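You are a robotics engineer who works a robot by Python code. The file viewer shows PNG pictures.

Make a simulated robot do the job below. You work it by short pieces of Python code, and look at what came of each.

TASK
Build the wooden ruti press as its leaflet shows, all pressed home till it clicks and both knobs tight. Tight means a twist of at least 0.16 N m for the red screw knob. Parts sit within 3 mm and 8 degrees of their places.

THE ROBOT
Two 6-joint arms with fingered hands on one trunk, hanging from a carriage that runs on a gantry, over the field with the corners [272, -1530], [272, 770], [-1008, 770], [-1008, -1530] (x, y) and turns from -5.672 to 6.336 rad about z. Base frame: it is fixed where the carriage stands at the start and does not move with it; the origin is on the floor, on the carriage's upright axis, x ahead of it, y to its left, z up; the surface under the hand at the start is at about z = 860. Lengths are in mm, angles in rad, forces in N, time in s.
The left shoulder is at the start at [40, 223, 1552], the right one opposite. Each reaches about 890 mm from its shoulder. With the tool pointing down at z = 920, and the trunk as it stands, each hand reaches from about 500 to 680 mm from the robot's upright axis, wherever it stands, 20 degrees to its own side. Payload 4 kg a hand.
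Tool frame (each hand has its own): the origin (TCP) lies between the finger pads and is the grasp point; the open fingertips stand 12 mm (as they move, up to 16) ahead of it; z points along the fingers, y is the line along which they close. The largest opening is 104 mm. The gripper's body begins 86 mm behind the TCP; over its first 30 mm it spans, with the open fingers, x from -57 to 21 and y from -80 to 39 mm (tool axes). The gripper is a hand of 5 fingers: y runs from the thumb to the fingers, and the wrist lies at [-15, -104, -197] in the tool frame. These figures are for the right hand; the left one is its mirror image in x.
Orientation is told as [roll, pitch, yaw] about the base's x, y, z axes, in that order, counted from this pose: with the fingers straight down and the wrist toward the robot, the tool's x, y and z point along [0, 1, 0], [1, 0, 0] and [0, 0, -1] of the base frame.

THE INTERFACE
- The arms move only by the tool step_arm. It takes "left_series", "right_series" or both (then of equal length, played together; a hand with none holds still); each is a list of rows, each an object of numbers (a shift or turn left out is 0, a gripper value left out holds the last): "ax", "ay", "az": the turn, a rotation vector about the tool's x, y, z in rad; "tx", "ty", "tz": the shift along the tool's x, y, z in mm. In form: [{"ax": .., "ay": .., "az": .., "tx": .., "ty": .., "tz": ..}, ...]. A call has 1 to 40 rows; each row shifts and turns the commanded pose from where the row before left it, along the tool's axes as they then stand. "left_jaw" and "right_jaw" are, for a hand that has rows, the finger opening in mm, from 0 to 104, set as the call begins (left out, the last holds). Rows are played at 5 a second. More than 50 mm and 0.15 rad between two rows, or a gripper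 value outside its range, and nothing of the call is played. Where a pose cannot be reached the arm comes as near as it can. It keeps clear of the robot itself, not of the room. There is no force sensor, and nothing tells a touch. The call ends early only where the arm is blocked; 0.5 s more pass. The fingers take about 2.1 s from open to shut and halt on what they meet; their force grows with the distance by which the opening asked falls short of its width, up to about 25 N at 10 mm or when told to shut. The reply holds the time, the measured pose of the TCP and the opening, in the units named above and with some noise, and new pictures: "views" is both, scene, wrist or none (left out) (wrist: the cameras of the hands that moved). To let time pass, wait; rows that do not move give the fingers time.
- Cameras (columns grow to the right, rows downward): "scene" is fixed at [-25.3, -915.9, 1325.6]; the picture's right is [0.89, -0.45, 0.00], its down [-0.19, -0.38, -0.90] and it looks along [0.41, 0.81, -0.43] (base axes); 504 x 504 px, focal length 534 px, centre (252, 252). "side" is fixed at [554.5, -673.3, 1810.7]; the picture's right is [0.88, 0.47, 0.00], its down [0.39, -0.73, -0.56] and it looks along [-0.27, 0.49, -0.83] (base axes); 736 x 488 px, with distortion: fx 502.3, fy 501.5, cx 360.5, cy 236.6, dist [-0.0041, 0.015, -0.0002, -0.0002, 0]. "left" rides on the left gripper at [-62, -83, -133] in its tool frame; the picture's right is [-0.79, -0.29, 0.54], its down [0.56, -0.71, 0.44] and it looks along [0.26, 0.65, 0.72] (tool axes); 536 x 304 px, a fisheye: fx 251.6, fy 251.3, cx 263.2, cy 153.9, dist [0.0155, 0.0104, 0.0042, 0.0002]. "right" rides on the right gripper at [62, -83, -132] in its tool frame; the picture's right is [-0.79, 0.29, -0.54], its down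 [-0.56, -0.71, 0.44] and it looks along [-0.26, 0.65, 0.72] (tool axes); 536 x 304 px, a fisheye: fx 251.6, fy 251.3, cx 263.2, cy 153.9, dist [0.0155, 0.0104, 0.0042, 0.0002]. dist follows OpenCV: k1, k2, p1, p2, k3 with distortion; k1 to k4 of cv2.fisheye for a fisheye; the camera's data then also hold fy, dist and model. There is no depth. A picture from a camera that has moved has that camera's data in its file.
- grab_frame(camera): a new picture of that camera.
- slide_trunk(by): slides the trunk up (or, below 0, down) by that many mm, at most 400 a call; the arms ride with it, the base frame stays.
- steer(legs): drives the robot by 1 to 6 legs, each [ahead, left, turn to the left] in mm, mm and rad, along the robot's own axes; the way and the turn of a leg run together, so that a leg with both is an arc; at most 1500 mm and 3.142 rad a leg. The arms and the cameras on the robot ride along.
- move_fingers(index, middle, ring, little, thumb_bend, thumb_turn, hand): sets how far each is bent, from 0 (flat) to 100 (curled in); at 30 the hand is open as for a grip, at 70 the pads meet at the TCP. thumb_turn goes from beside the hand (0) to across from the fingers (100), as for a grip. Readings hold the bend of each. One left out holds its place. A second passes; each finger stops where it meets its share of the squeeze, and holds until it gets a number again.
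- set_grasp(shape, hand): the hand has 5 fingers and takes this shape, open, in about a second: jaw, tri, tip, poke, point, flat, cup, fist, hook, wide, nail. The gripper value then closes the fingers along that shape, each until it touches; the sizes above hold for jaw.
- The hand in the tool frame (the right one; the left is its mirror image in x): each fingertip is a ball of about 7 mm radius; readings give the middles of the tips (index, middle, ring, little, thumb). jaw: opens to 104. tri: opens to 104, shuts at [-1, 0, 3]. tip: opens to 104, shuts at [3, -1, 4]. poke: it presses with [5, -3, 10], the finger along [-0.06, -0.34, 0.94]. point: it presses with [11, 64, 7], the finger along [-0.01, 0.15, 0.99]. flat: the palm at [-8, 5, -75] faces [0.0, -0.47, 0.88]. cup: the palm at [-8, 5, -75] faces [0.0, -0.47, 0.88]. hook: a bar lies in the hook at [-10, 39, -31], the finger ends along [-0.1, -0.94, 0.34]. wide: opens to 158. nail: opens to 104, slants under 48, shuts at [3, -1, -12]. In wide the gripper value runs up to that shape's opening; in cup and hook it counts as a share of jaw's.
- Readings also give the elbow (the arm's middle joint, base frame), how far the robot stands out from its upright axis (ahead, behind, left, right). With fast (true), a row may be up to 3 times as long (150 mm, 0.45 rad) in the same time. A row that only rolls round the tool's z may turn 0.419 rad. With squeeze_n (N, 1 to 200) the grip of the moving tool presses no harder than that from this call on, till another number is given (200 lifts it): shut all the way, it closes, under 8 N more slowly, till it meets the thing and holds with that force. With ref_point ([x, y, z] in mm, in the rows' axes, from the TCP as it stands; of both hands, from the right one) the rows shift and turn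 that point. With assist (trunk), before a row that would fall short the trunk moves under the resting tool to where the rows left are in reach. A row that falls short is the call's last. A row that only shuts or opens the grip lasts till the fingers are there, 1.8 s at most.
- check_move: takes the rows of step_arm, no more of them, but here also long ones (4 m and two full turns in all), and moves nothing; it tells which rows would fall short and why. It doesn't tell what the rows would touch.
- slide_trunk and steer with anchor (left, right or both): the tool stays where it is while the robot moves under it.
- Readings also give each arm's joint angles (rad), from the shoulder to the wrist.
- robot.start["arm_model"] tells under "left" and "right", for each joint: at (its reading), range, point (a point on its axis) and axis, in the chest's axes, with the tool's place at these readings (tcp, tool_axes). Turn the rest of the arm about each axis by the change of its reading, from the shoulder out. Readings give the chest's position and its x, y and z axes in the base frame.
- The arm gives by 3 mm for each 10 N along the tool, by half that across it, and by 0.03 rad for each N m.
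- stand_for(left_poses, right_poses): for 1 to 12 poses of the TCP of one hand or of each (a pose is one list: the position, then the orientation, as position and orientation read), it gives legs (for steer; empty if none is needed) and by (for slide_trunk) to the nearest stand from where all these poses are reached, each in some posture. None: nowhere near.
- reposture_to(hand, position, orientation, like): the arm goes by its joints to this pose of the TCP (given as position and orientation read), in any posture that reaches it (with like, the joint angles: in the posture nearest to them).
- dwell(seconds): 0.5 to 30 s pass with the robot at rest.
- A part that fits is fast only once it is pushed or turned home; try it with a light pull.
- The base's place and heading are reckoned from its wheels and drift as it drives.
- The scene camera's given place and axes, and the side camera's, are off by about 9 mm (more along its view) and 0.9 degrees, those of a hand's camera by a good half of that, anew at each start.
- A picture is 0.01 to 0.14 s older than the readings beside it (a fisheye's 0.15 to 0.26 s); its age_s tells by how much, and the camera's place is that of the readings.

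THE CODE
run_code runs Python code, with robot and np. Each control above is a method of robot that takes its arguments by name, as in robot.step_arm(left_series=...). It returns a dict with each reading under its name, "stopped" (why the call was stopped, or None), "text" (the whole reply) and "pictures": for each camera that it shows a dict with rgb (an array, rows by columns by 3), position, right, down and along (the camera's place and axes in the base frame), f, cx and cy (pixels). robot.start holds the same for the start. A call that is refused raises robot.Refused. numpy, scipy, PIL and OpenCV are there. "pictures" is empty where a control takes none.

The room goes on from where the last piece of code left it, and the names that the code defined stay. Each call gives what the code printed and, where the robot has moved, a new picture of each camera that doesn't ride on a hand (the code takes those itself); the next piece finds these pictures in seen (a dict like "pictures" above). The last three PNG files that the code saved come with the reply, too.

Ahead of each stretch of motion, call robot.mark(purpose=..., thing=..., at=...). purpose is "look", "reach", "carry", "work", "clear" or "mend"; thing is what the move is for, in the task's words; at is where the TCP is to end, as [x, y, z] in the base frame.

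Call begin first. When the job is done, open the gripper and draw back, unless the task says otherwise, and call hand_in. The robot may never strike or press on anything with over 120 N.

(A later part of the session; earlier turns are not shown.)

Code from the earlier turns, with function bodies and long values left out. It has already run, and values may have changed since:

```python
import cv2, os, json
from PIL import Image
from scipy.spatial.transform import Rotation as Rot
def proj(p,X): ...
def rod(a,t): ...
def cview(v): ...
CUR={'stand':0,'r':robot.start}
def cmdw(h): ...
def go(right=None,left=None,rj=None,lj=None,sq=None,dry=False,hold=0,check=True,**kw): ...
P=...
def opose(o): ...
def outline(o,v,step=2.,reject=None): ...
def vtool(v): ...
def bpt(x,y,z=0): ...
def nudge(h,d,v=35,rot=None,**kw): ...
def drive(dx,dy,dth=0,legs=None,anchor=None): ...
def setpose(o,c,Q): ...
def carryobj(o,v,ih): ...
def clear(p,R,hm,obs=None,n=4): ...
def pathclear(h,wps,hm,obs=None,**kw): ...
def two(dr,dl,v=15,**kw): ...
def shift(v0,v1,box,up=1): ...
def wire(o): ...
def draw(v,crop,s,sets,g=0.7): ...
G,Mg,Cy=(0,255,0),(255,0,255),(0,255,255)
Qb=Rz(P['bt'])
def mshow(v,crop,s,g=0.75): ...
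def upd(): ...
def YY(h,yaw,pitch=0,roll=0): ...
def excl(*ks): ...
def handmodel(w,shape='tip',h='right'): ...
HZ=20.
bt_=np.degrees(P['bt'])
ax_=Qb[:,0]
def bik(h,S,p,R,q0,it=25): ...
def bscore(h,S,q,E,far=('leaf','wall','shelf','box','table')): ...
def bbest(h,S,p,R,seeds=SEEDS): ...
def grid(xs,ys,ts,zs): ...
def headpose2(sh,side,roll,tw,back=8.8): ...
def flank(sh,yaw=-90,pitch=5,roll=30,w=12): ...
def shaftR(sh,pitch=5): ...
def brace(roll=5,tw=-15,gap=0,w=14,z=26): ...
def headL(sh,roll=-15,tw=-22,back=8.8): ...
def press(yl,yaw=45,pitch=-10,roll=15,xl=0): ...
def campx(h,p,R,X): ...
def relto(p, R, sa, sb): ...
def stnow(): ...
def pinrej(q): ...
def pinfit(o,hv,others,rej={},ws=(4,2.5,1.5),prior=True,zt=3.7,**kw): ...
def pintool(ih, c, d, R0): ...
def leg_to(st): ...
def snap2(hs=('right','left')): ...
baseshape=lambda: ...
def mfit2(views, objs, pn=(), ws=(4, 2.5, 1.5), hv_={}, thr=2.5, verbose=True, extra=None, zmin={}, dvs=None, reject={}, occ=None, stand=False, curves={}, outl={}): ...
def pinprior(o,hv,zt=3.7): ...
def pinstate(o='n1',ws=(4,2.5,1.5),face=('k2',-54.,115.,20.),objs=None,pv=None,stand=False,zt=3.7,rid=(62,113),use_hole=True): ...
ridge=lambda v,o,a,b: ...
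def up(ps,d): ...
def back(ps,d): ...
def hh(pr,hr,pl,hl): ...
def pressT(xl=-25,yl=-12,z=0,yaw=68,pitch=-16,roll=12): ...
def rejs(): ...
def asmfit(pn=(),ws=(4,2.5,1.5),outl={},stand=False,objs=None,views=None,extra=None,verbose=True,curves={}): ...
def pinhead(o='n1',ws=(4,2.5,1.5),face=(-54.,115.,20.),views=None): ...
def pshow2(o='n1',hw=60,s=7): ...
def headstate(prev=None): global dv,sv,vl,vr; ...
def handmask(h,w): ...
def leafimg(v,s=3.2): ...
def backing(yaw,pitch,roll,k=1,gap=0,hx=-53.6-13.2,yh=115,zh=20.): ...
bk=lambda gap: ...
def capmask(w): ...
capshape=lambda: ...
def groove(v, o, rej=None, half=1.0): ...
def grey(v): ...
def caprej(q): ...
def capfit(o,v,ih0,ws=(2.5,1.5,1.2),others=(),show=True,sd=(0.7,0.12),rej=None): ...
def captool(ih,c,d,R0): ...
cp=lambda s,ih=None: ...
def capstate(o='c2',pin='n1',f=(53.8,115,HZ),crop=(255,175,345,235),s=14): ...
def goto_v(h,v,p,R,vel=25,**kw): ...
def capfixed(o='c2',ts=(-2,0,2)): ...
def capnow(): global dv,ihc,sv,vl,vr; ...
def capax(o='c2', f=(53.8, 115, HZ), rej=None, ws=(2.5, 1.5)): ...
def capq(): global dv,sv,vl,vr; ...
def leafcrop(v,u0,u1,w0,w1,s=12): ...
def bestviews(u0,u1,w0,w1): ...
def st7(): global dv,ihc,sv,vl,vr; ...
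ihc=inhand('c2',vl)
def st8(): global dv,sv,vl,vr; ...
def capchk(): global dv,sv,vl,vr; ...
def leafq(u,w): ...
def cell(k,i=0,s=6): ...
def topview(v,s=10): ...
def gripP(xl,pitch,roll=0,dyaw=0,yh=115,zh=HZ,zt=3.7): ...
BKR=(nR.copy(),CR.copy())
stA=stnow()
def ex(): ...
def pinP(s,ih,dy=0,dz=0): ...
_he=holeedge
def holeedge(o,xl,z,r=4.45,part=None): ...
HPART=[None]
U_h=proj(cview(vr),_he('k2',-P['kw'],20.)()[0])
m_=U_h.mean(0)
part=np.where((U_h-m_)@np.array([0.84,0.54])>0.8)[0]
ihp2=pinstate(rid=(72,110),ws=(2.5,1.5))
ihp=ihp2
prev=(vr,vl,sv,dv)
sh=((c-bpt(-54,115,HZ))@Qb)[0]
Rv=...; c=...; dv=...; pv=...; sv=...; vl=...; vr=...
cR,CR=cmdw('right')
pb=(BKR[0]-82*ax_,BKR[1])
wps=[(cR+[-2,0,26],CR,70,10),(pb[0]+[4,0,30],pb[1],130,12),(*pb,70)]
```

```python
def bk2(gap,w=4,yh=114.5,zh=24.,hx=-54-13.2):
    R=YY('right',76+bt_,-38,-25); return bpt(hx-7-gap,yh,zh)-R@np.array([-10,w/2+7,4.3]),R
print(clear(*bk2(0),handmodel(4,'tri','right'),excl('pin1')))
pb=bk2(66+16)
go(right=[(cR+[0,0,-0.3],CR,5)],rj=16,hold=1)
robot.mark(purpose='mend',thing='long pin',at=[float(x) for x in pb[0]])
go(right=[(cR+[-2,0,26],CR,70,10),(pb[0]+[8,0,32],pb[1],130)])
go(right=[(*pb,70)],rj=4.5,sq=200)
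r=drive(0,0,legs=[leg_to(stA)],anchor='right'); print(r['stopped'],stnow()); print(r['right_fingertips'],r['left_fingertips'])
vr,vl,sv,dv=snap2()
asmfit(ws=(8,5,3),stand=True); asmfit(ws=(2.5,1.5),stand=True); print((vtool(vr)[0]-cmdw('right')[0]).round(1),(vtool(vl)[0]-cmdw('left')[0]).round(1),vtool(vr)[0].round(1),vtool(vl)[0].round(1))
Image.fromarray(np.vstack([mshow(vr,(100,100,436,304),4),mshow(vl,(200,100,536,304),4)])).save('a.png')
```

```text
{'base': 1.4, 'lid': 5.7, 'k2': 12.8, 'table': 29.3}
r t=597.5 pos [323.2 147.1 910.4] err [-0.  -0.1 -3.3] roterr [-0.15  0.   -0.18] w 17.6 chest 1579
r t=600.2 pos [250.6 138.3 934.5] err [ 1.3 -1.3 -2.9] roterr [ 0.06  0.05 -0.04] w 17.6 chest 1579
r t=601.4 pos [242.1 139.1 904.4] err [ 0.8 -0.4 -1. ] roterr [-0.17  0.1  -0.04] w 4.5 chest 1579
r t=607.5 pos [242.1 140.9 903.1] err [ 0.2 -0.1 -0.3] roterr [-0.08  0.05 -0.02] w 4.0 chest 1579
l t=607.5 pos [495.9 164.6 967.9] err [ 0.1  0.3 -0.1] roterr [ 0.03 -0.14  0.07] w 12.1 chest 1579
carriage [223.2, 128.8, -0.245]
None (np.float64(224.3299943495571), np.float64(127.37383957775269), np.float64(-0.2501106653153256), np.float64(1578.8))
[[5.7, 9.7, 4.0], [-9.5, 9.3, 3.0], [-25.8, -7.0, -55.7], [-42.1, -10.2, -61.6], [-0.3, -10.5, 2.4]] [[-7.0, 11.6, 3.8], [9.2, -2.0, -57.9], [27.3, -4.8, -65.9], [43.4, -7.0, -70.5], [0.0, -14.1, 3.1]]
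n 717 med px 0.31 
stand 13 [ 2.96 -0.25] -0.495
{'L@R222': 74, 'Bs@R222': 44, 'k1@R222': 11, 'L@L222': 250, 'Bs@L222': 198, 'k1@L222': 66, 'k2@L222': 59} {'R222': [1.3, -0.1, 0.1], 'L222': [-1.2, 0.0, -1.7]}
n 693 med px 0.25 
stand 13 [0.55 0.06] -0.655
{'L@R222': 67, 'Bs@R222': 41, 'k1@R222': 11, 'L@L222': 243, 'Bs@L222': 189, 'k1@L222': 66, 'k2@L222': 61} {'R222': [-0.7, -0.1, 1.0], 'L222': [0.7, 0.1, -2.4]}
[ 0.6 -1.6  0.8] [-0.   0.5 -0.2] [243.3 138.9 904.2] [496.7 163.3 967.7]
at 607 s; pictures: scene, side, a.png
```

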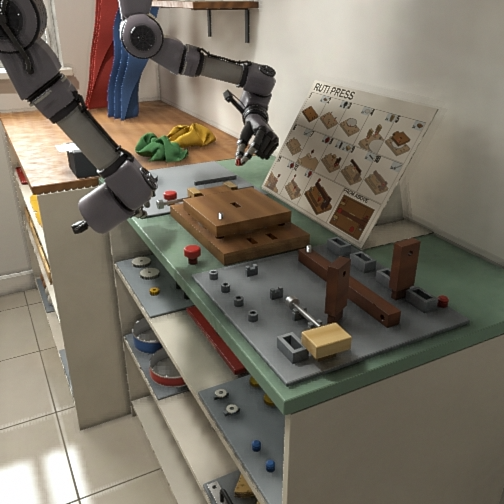

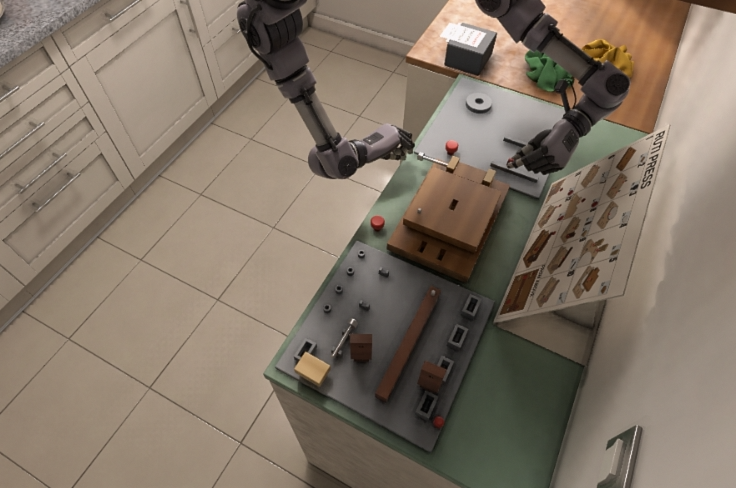

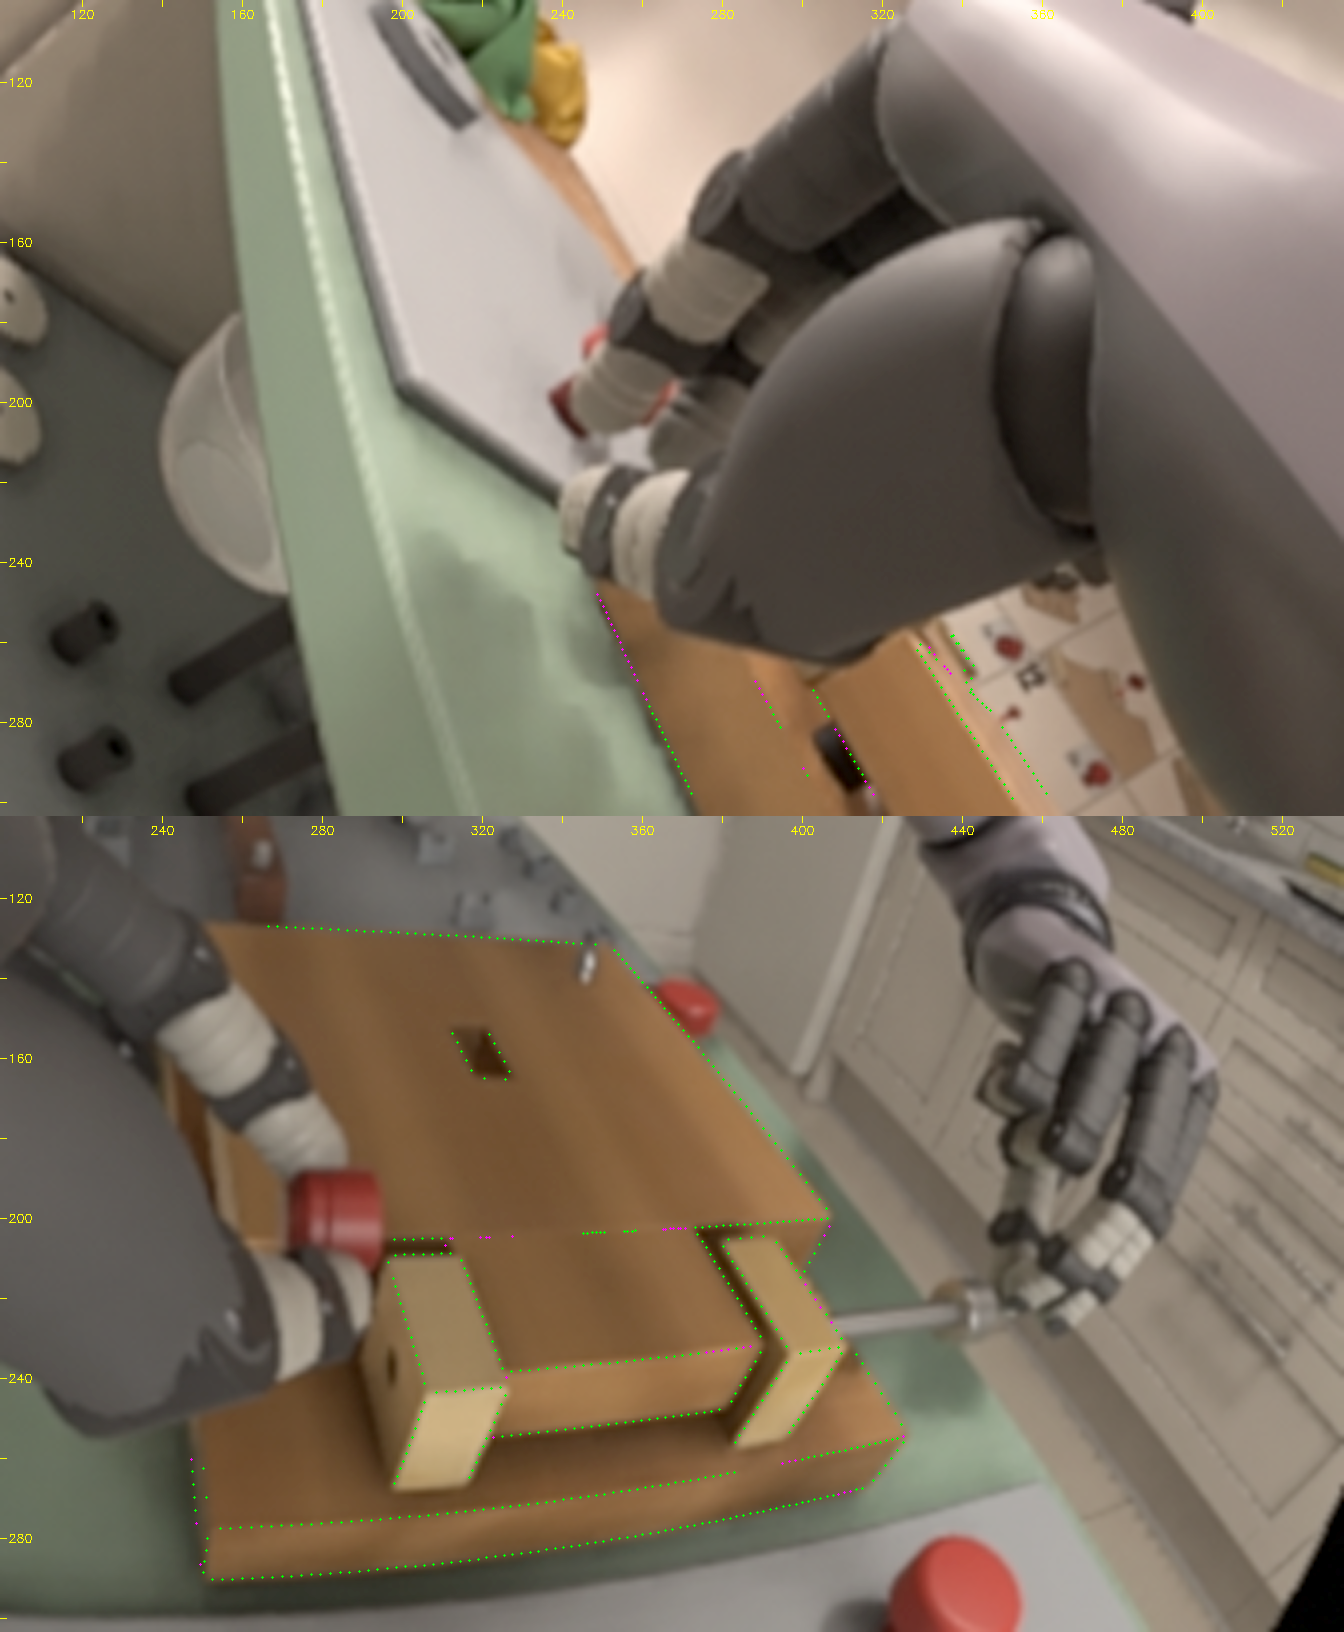

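```python
setpose('n1',bpt(-54-66,115.5,HZ-2),Qb@rod([0,1,0],-0.025))
def ex():
    c,Q=opose('n1'); a=(c-bpt(-54,115,HZ))@Qb; d=Qb.T@Q[:,0]; m=a-d*a[0]/d[0]; return np.array([m[1]/0.3,(m[2]+0.45)/0.2,d[1]/0.012,(d[2]-0.02)/0.012])
asmfit(['n1.'+k for k in 'xyztb'],(3,2,1.5),outl={vl:['n1'],sv:['n1'],dv:['n1']},views=[vl,sv,dv],extra=ex)
c,Q=opose('n1'); print('head rear',((c-13.2*Q[:,0]-bpt(0,115,HZ))@Qb).round(1))
pv,Rv=vtool(vr); T=pv+np.array(CUR['r']['right_fingertips'])[[0,1,4]]@Rv.T; print(((T-bpt(0,115,HZ))@Qb).round(1))
def ballo(v,X,r=7):
    cam=cview(v); out=[]
    for x in np.atleast_2d(X):
        d=x-cam['position']; d/=np.linalg.norm(d); a=np.cross(d,[0,0,1]); a/=np.linalg.norm(a); b=np.cross(d,a); t=np.linspace(0,2*np.pi,28); out.append(x+r*(np.cos(t)[:,None]*a+np.sin(t)[:,None]*b))
    return np.vstack(out)
def tipshow(X,ctr,o='n1',vs=None):
    ims=[]
    for v,hw in vs or ((vl,28),(dv,16),(sv,16)):
        u=proj(cview(v),ctr); cr=(int(u[0])-hw,int(u[1])-hw,int(u[0])+hw,int(u[1])+hw); ims.append(cv2.resize(draw(v,cr,600//(2*hw),[(outline(o,v,step=1.5)()[0],Cy),(ballo(v,X),G)],g=0.6),(600,600)))
    Image.fromarray(np.hstack(ims)).save('a.png')
tipshow(T,T[1])
```

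```text
n 681 med px 0.25 n1.x=289.2(0.3) n1.y=144.6(0.19) n1.z=904.0(0.18) n1.t=0.02(0.0045) n1.b=-0.0373(0.0037)
{'L@L222': 243, 'Bs@L222': 189, 'k1@L222': 66, 'k2@L222': 61, 'n1@L222': 39, 'n1@S222': 34, 'n1@D222': 34} {'L222': [0.7, 0.1, -2.4]}
head rear [-133.7   -0.2   -3.8]
[[-167.1    6.7   -1.7]
 [-155.3   -1.3    3.7]
 [-167.   -12.3  -11.1]]
at 607 s; pictures: a.png
```

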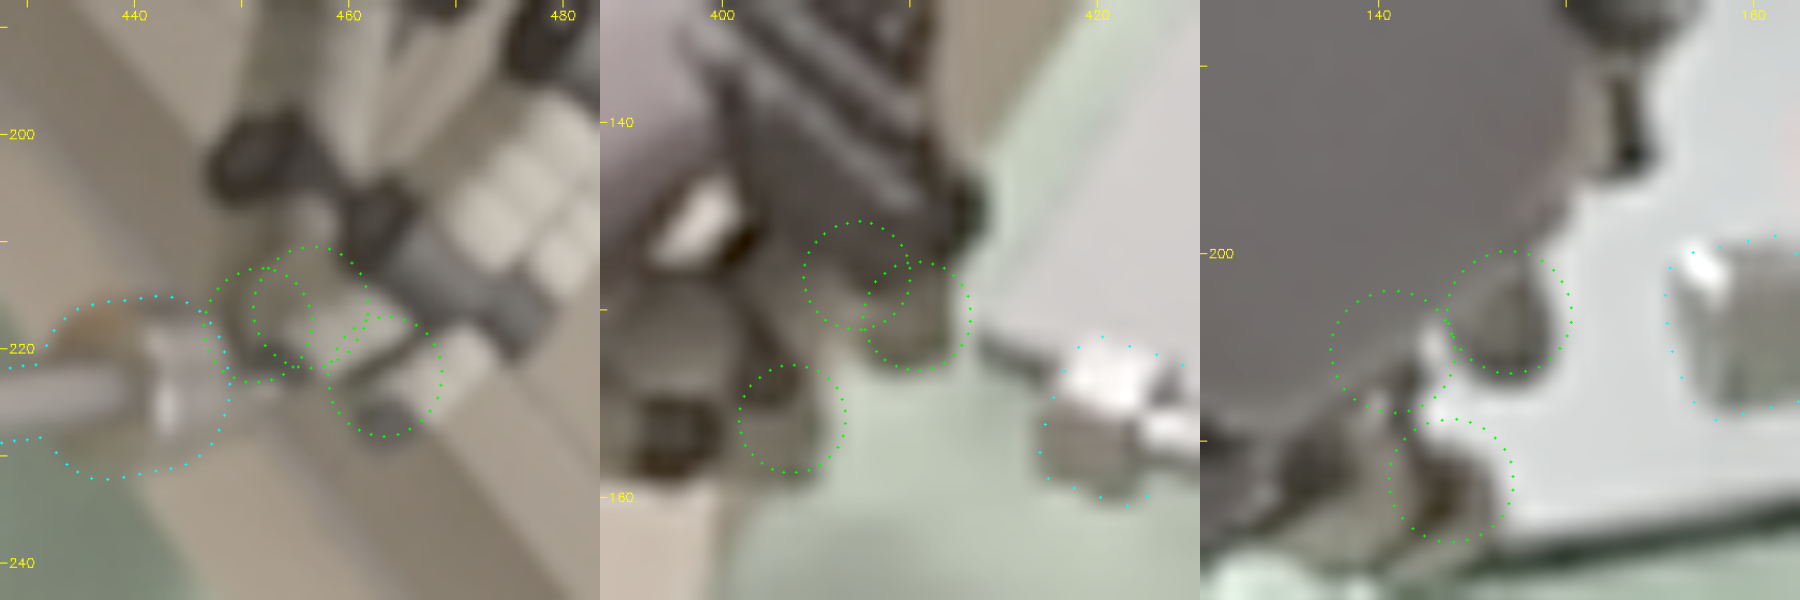

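```python
pv,Rv=vtool(vl); ih0=(np.array([-3.6,-1.2,3.6])-8.0*np.array([0.72,0.2,-0.66]),ihc[1])
a0=np.array([0.72,0.2,-0.66]); a0/=np.linalg.norm(a0); ih0=(ih0[0],Rot.align_vectors([a0],[ihc[1][:,2]])[0].as_matrix()@ihc[1])
ihc=capfit('c2',vl,ih0,ws=(4,2.5,1.5,1.2))
pB,RB=captool(ihc,bpt(53.8+1.0,115+9.0,HZ+10.8),ax_,Rv); print(np.degrees(Rot.from_matrix(RB@Rv.T).as_rotvec()).round(1),((pB+np.array(CUR['r']['left_fingertips'])[[0,4]]@RB.T-bpt(53.8,115,HZ))@Qb).round(1))
```

```text
cap centre in tool [-3.61 -1.35  4.02] axis [ 0.706  0.242 -0.666] turn deg [ 2.1 -1.4] sd [0.23 0.51 0.41] [1.2 1.1]
[-0.   1.3  1.4] [[10.7 -3.1 16.4]
 [ 9.9 21.3  5.9]]
at 607 s; pictures: c.png
```

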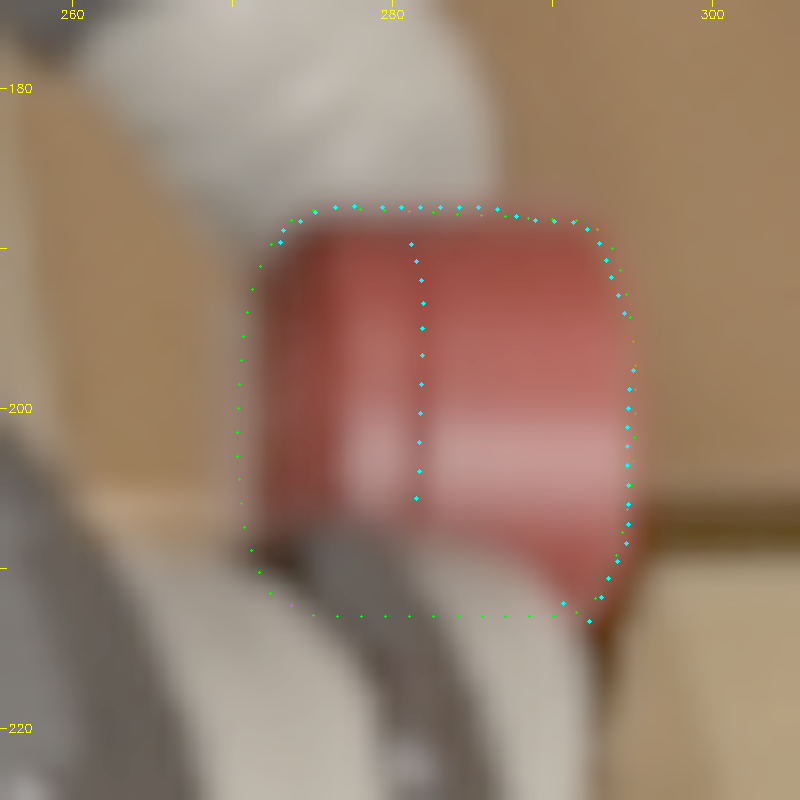

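```python
cL,CL=cmdw('left'); cR,CR=cmdw('right'); eL=np.array([1.2,0.6,-0.4]); dL=Rv.T@CL; prev=(vr,vl,sv,dv)
robot.mark(purpose='work',thing='long pin',at=[float(x) for x in cR+82*ax_])
wl=[(pB+Qb@[12,0,8]-eL,RB@dL,70,6),(pB+0.7*ax_-eL,RB@dL,20)]
print(pathclear('left',wl,handmodel(12,'tip','left')))
go(left=wl,right=[(cR+Qb@[13,0.7,-1],CR,35,3),(cR+Qb@[45,0.7,1.5],CR,40,5),(cR+Qb@[58,0.7,3.0],CR,35,3),(cR+Qb@[78,0.7,3.0],CR,30)])
setpose('n1',bpt(-54-4,115,HZ-0.4),Qb)
vr,vl,sv,dv=snap2(); asmfit(verbose=False); pv,Rv=vtool(vr); T=pv+np.array(CUR['r']['right_fingertips'])[[0,1,4]]@Rv.T; print(((T-bpt(0,115,HZ))@Qb).round(1),'errR',(pv-cmdw('right')[0]).round(1),'errL',(vtool(vl)[0]-cmdw('left')[0]).round(1))
carryobj('c2',vl,ihc); capstate(crop=(255,175,345,245)); tipshow(T,T[1]); print('scene shift',shift(prev[2],sv,(215,240,300,268)),'side',shift(prev[3],dv,(385,235,480,285)))
```

```text
{'k1': (0.8, 59), 'lid': (17.7, 59), 'base': (18.5, 58), 'leaf': (36.0, 28), 'mat2': (38.4, 59)}
r t=610.3 pos [321.1 140.  905.8] err [ 0.4 -2.1 -0.6] roterr [-0.09  0.01 -0.06] w 4.4 chest 1579
l t=610.3 pos [479.6 154.1 919.4] err [ 1.4 -1.2  0.5] roterr [ 0.13 -0.38 -0.08] w 12.5 chest 1579
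[[-87.4  10.7  -0.7]
 [-74.5   3.8   5.1]
 [-86.9  -7.8  -9.8]] errR [ 2.2  1.8 -1. ] errL [-0.5  0.1 -0.4]
cap mouth [ 0.02  8.59 10.78] axis [ 1.    -0.006  0.001]
pin tip [ 6.2  0.  -0.4]
scene shift [0.04 0.06 1.01 1.  ] side [ 0.03  0.05  1.05 -1.  ]
at 610 s; pictures: scene, side, b.png, a.png
```

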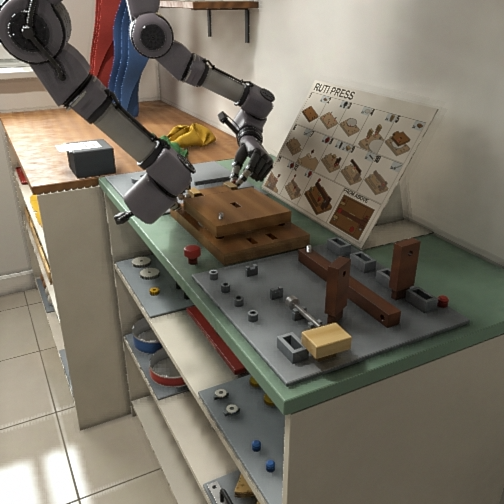

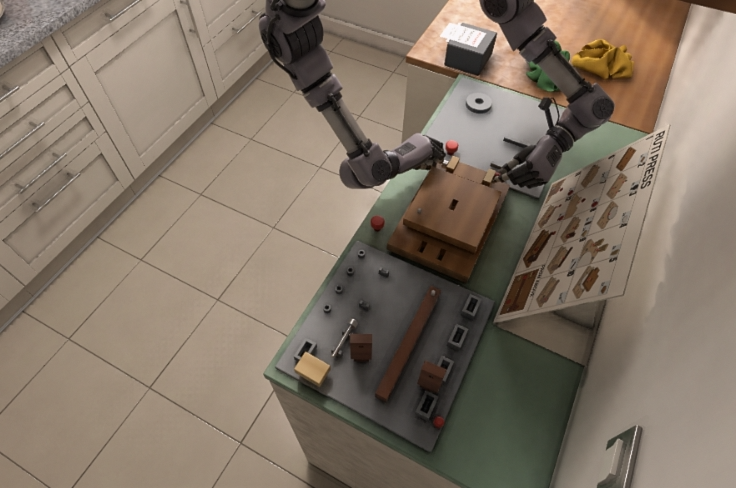

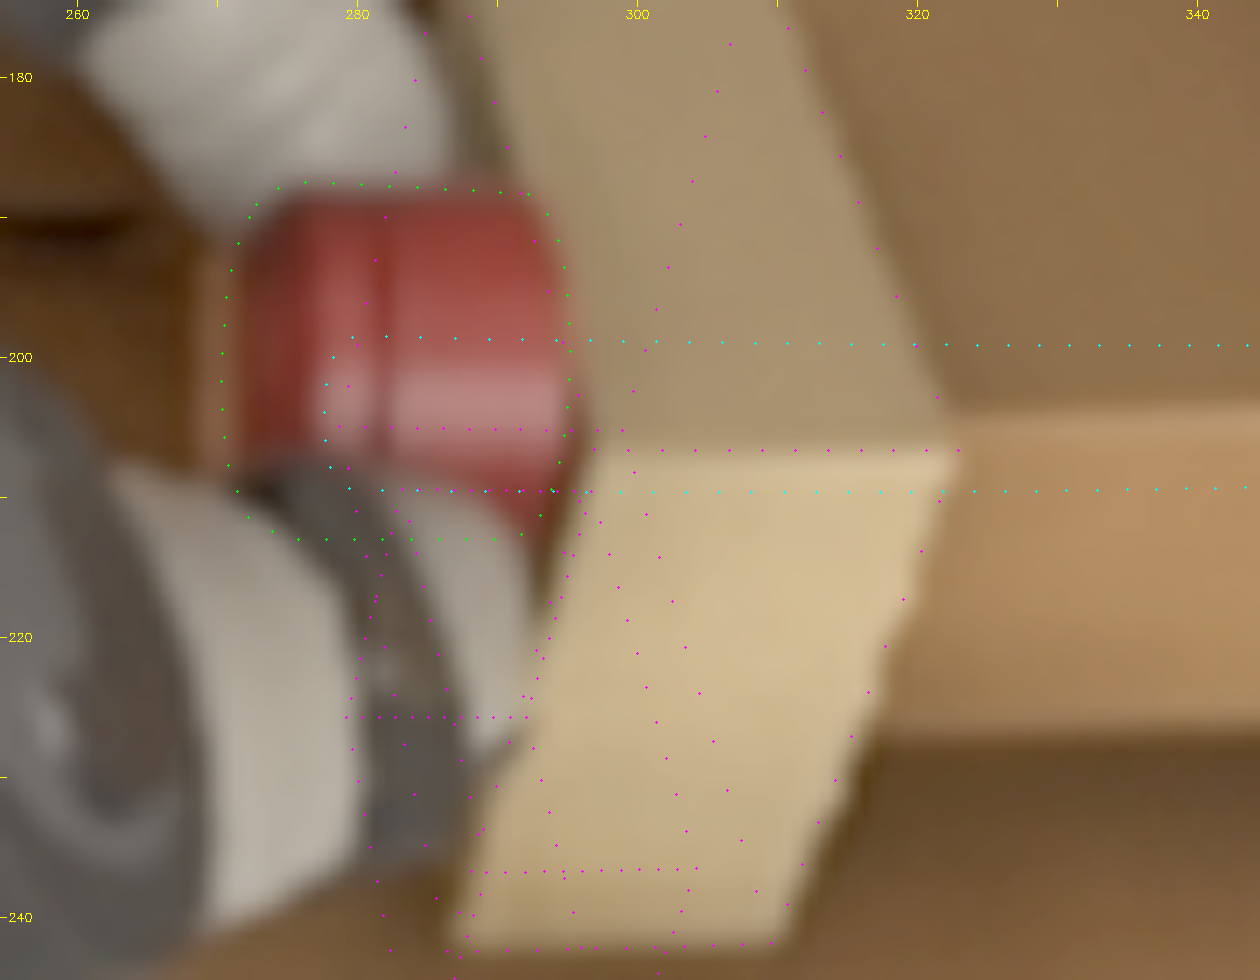

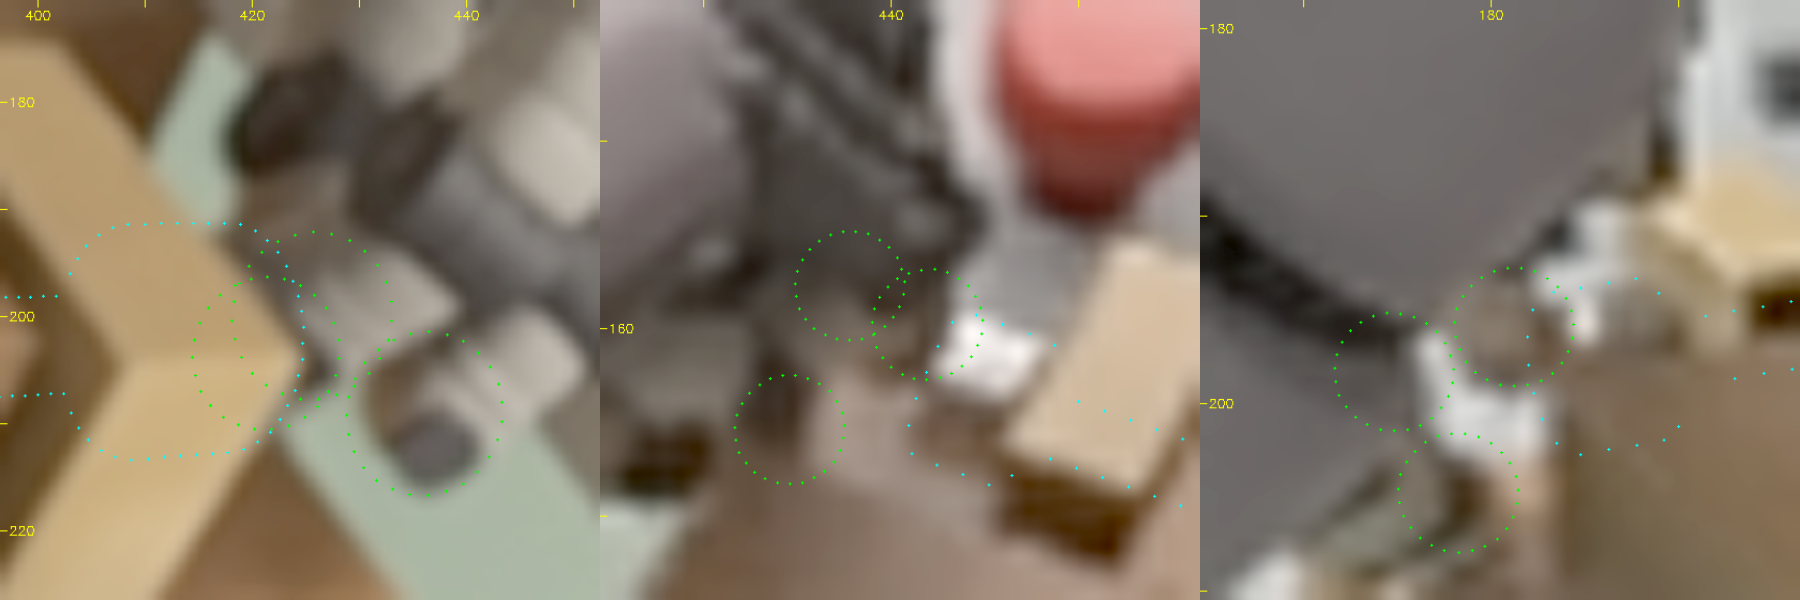

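```python
prev=(vr,vl,sv,dv)
two(Qb@[5,-1.2,-0.4],-0.7*ax_,v=8)
two(9.5*ax_,-9*ax_,v=12,hold=2)
setpose('n1',bpt(-54,115,HZ-0.4),Qb)
vr,vl,sv,dv=snap2(); asmfit(verbose=False); pv,Rv=vtool(vr); T=pv+np.array(CUR['r']['right_fingertips'])[[0,1,4]]@Rv.T; print(((T-bpt(0,115,HZ))@Qb).round(1),'errR',(pv-cmdw('right')[0]).round(1),'errL',(vtool(vl)[0]-cmdw('left')[0]).round(1))
carryobj('c2',vl,ihc); capstate(crop=(255,175,345,245)); tipshow(T,T[1]); print('scene shift',shift(prev[2],sv,(215,240,300,268)),'side',shift(prev[3],dv,(385,235,480,285)))
```

```text
r t=612.1 pos [325.1 140.2 905.8] err [-0.6 -0.7 -0.2] roterr [-0.08  0.05 -0.02] w 3.8 chest 1579
l t=612.1 pos [480.3 152.8 919.1] err [ 2.7 -2.5  0.2] roterr [ 0.13 -0.38 -0.08] w 12.6 chest 1579
r t=614.0 pos [326.9 139.3 907.2] err [-8.3 -1.7  1.2] roterr [0.11 0.38 0.49] w 4.3 chest 1579
l t=614.0 pos [476.5 154.1 920.8] err [ 8.  -1.1  1.9] roterr [ 0.05 -0.74  0.35] w 12.9 chest 1579
[[-82.3  11.1  -0.6]
 [-69.7   2.9   5.1]
 [-81.7  -7.4  -9.8]] errR [-7.1  3.3 -0.6] errL [ 6.6 -0.   0.4]
cap mouth [-2.56  8.25 11.41] axis [1.    0.005 0.01 ]
pin tip [10.2 -0.  -0.4]
scene shift [ 0.06 -0.    1.    0.89] side [ 0.05  0.04  1.01 -0.23]
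at 614 s; pictures: scene, side, b.png, a.png
```

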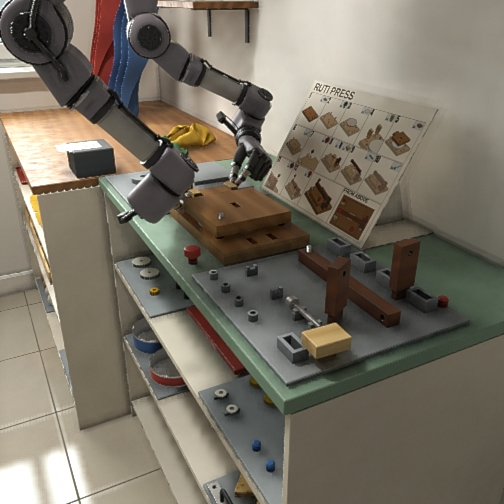

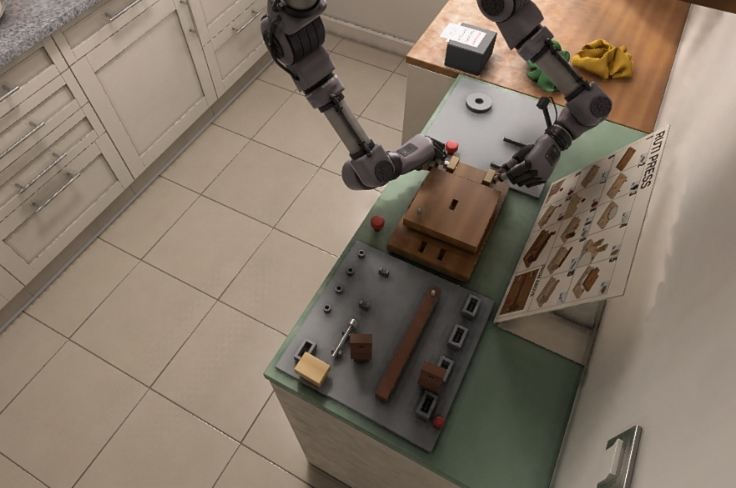

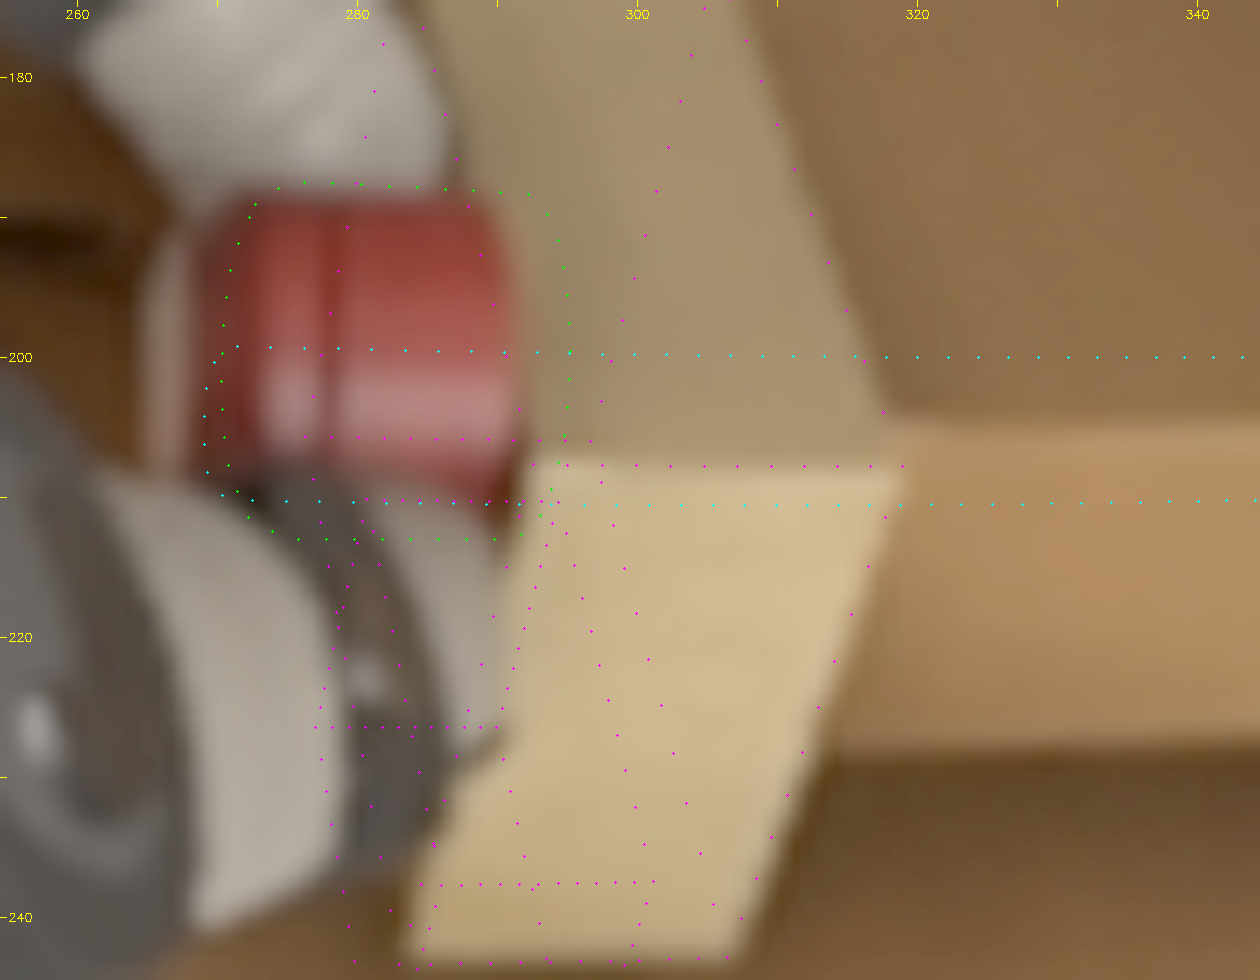

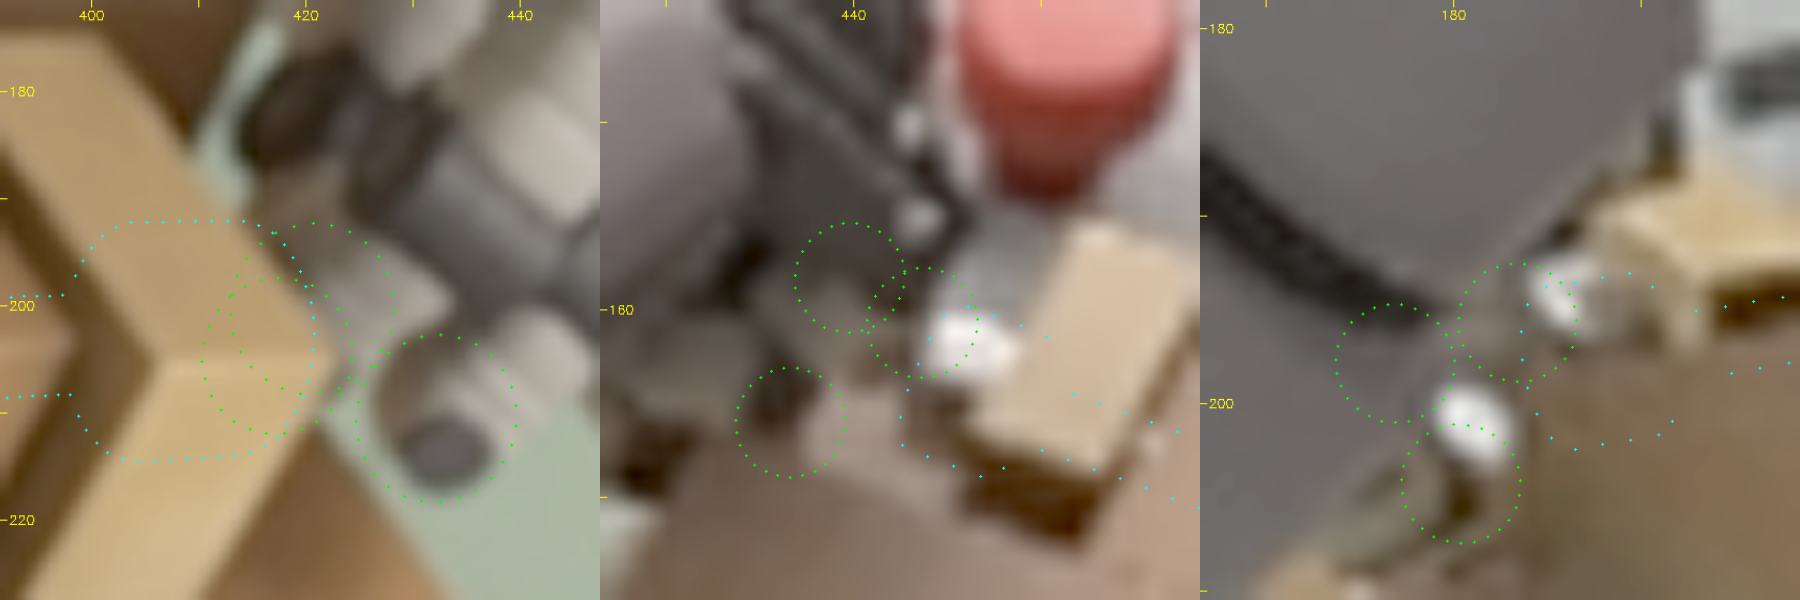

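```python
two(-8.5*ax_,6.5*ax_,v=30)
cR,CR=cmdw('right'); cL,CL=cmdw('left'); nR=cR.copy()
go(left=[(cL+Qb@[14,0,0],CL,35,2),(cL+Qb@[14,-3.6,-6.3],CL,20,1.5)],right=[(cR-5.5*ax_,CR,15)])
carryobj('c2',vl,ihc); ihc=(ihc[0]+2.6*ihc[1][:,2],ihc[1])
ihc=st7(); Image.open('b.png').save('c.png'); prev=(vr,vl,sv,dv)
s_=((opose('c2')[0]-bpt(53.8,115,HZ))@Qb); 
nudge('left',-(s_[0]-8.3+1.0)*ax_,v=10,hold=1)
_=st7()
```

```text
r t=614.8 pos [324.2 137.7 906.6] err [-2.5 -3.2  0.6] roterr [-0.09  0.01 -0.06] w 3.9 chest 1579
l t=614.8 pos [477.1 154.6 918.5] err [ 2.1 -0.7 -0.4] roterr [-0.07 -0.31  0.13] w 12.9 chest 1579
r t=616.3 pos [320.8 139.5 906.7] err [-0.4 -1.4  0.7] roterr [ 0.02 -0.02 -0.11] w 4.1 chest 1579
l t=616.3 pos [490.  150.5 913.8] err [ 0.9 -1.4  1.2] roterr [-0.04 -0.19  0.04] w 10.7 chest 1579
tips [[21.2, -7.5, 9.6], [18.5, 17.1, 0.8]] errL [-0.3 -1.1  0.4] errR [ 1.6  1.2 -0.7]
cap centre in tool [-0.32 -1.32  2.08] axis [ 0.767  0.205 -0.608] turn deg [-0.9  5.2] sd [0.49 0.71 0.67] [2.5 3.3]
cap mouth [14.62  4.25  5.07] axis [ 0.996  0.011 -0.093]
pin tip [10.2 -0.  -0.4]
scene shift [0.04 0.02 0.98 0.57] side [ 0.04  0.04  1.   -0.26]
l t=617.7 pos [483.  149.6 913. ] err [ 1.2 -2.1  0.4] roterr [ 0.04 -0.28 -0.1 ] w 11.0 chest 1579
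tips [[14.9, -8.4, 8.9], [12.5, 16.8, -1.0]] errL [ 0.  -1.1 -0.6] errR [ 1.2  1.8 -0.6]
cap centre in tool [-0.48 -1.    1.78] axis [ 0.761  0.287 -0.581] turn deg [ 4.9 -0.3] sd [0.37 0.63 0.55] [2.1 2.5]
cap mouth [7.81 4.88 4.38] axis [ 0.993 -0.077 -0.086]
pin tip [10.2 -0.  -0.4]
scene shift [ 0.   -0.01  1.01 -0.68] side [0.01 0.05 0.98 0.81]
at 618 s; pictures: scene, side, c.png, b.png, a.png
```

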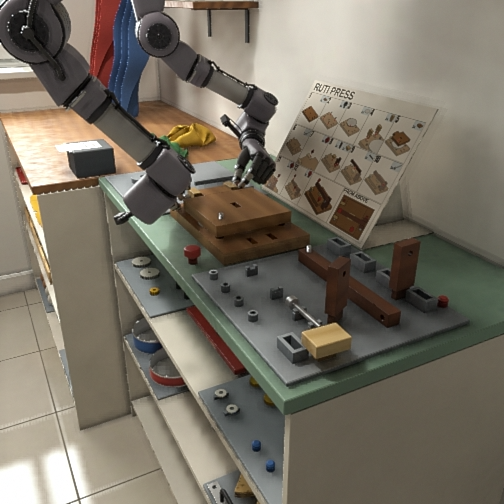

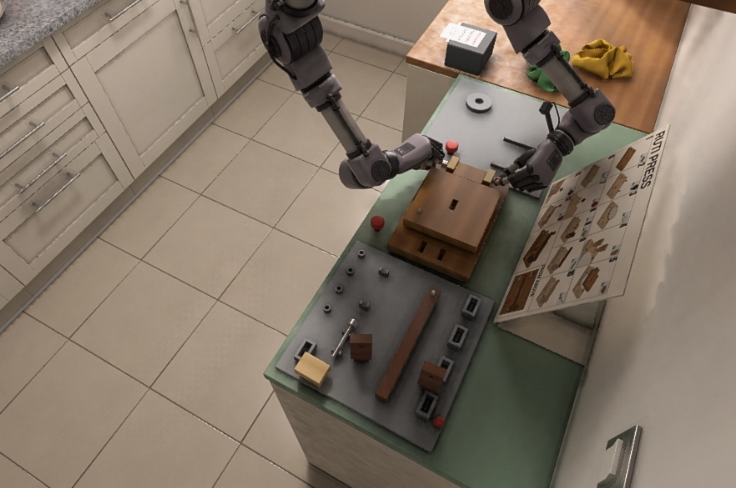

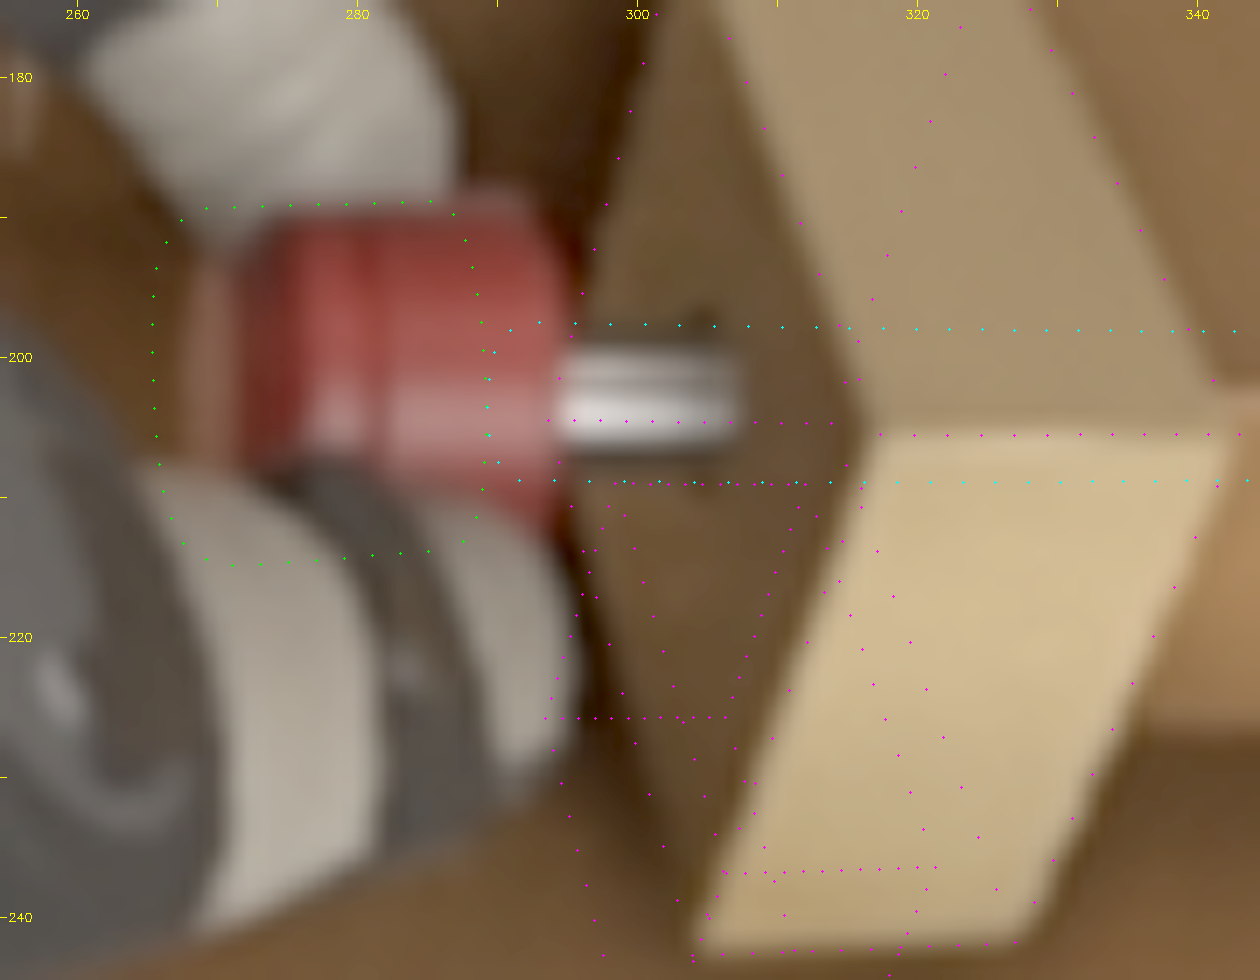

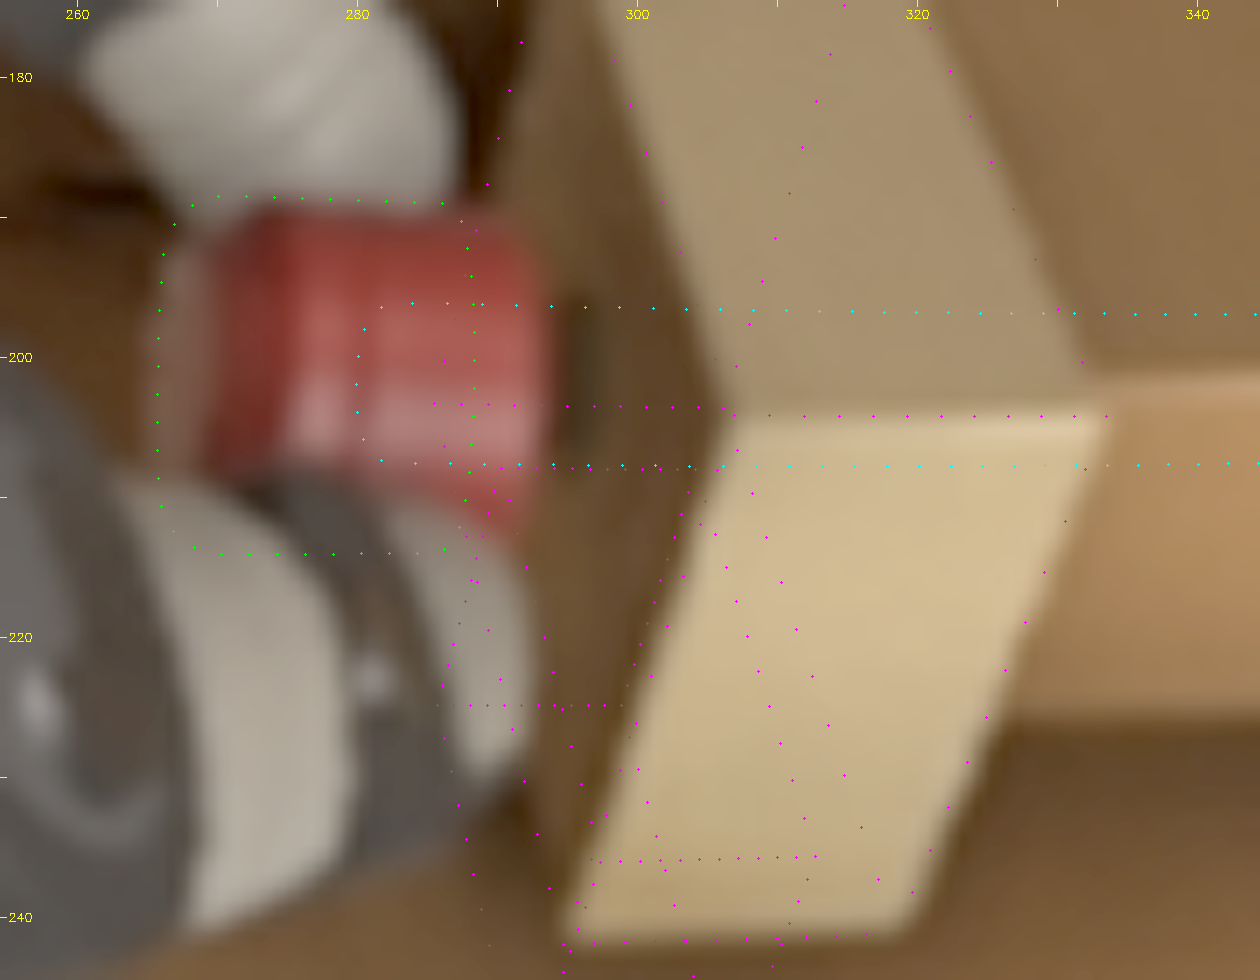

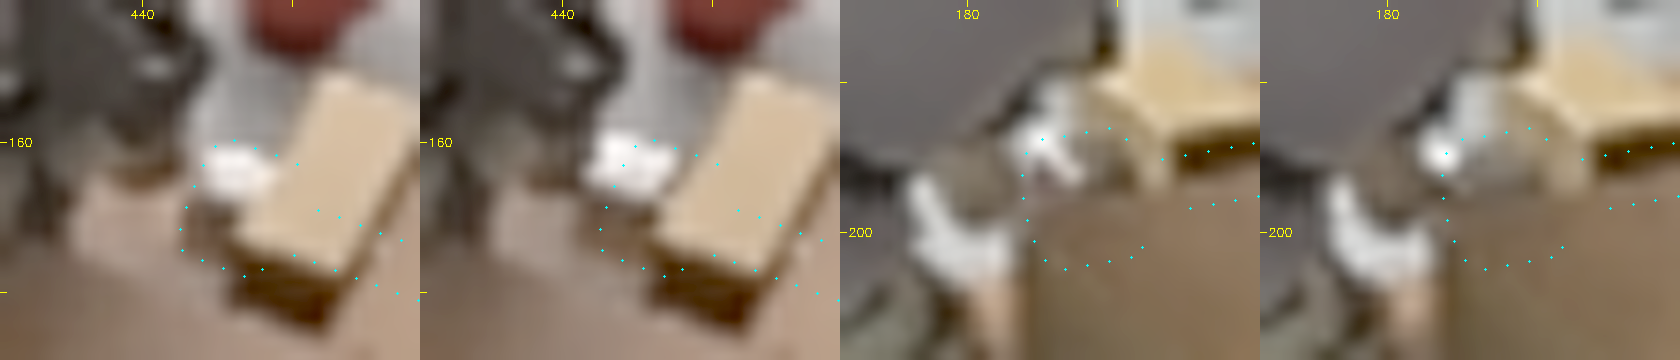

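```python
print({k:round(v,2) for k,v in P.items() if k[0] in 'nc' and '.' not in k})
ims=[]
for v,cr in (('R218',(182,156,232,206)),('R218',(310,240,360,290))): ims.append(draw(v,cr,14,[],g=0.7))
Image.fromarray(np.hstack(ims)).save('a.png')
```

```text
{'nR': 9.79, 'nh': 13.15, 'nr': 3.99, 'nL1': 118.0, 'nL2': 71.95, 'cR': 8.55, 'ch': 13.7, 'cR2': 8.4, 'cg': 8.9}
at 618 s; pictures: a.png
```

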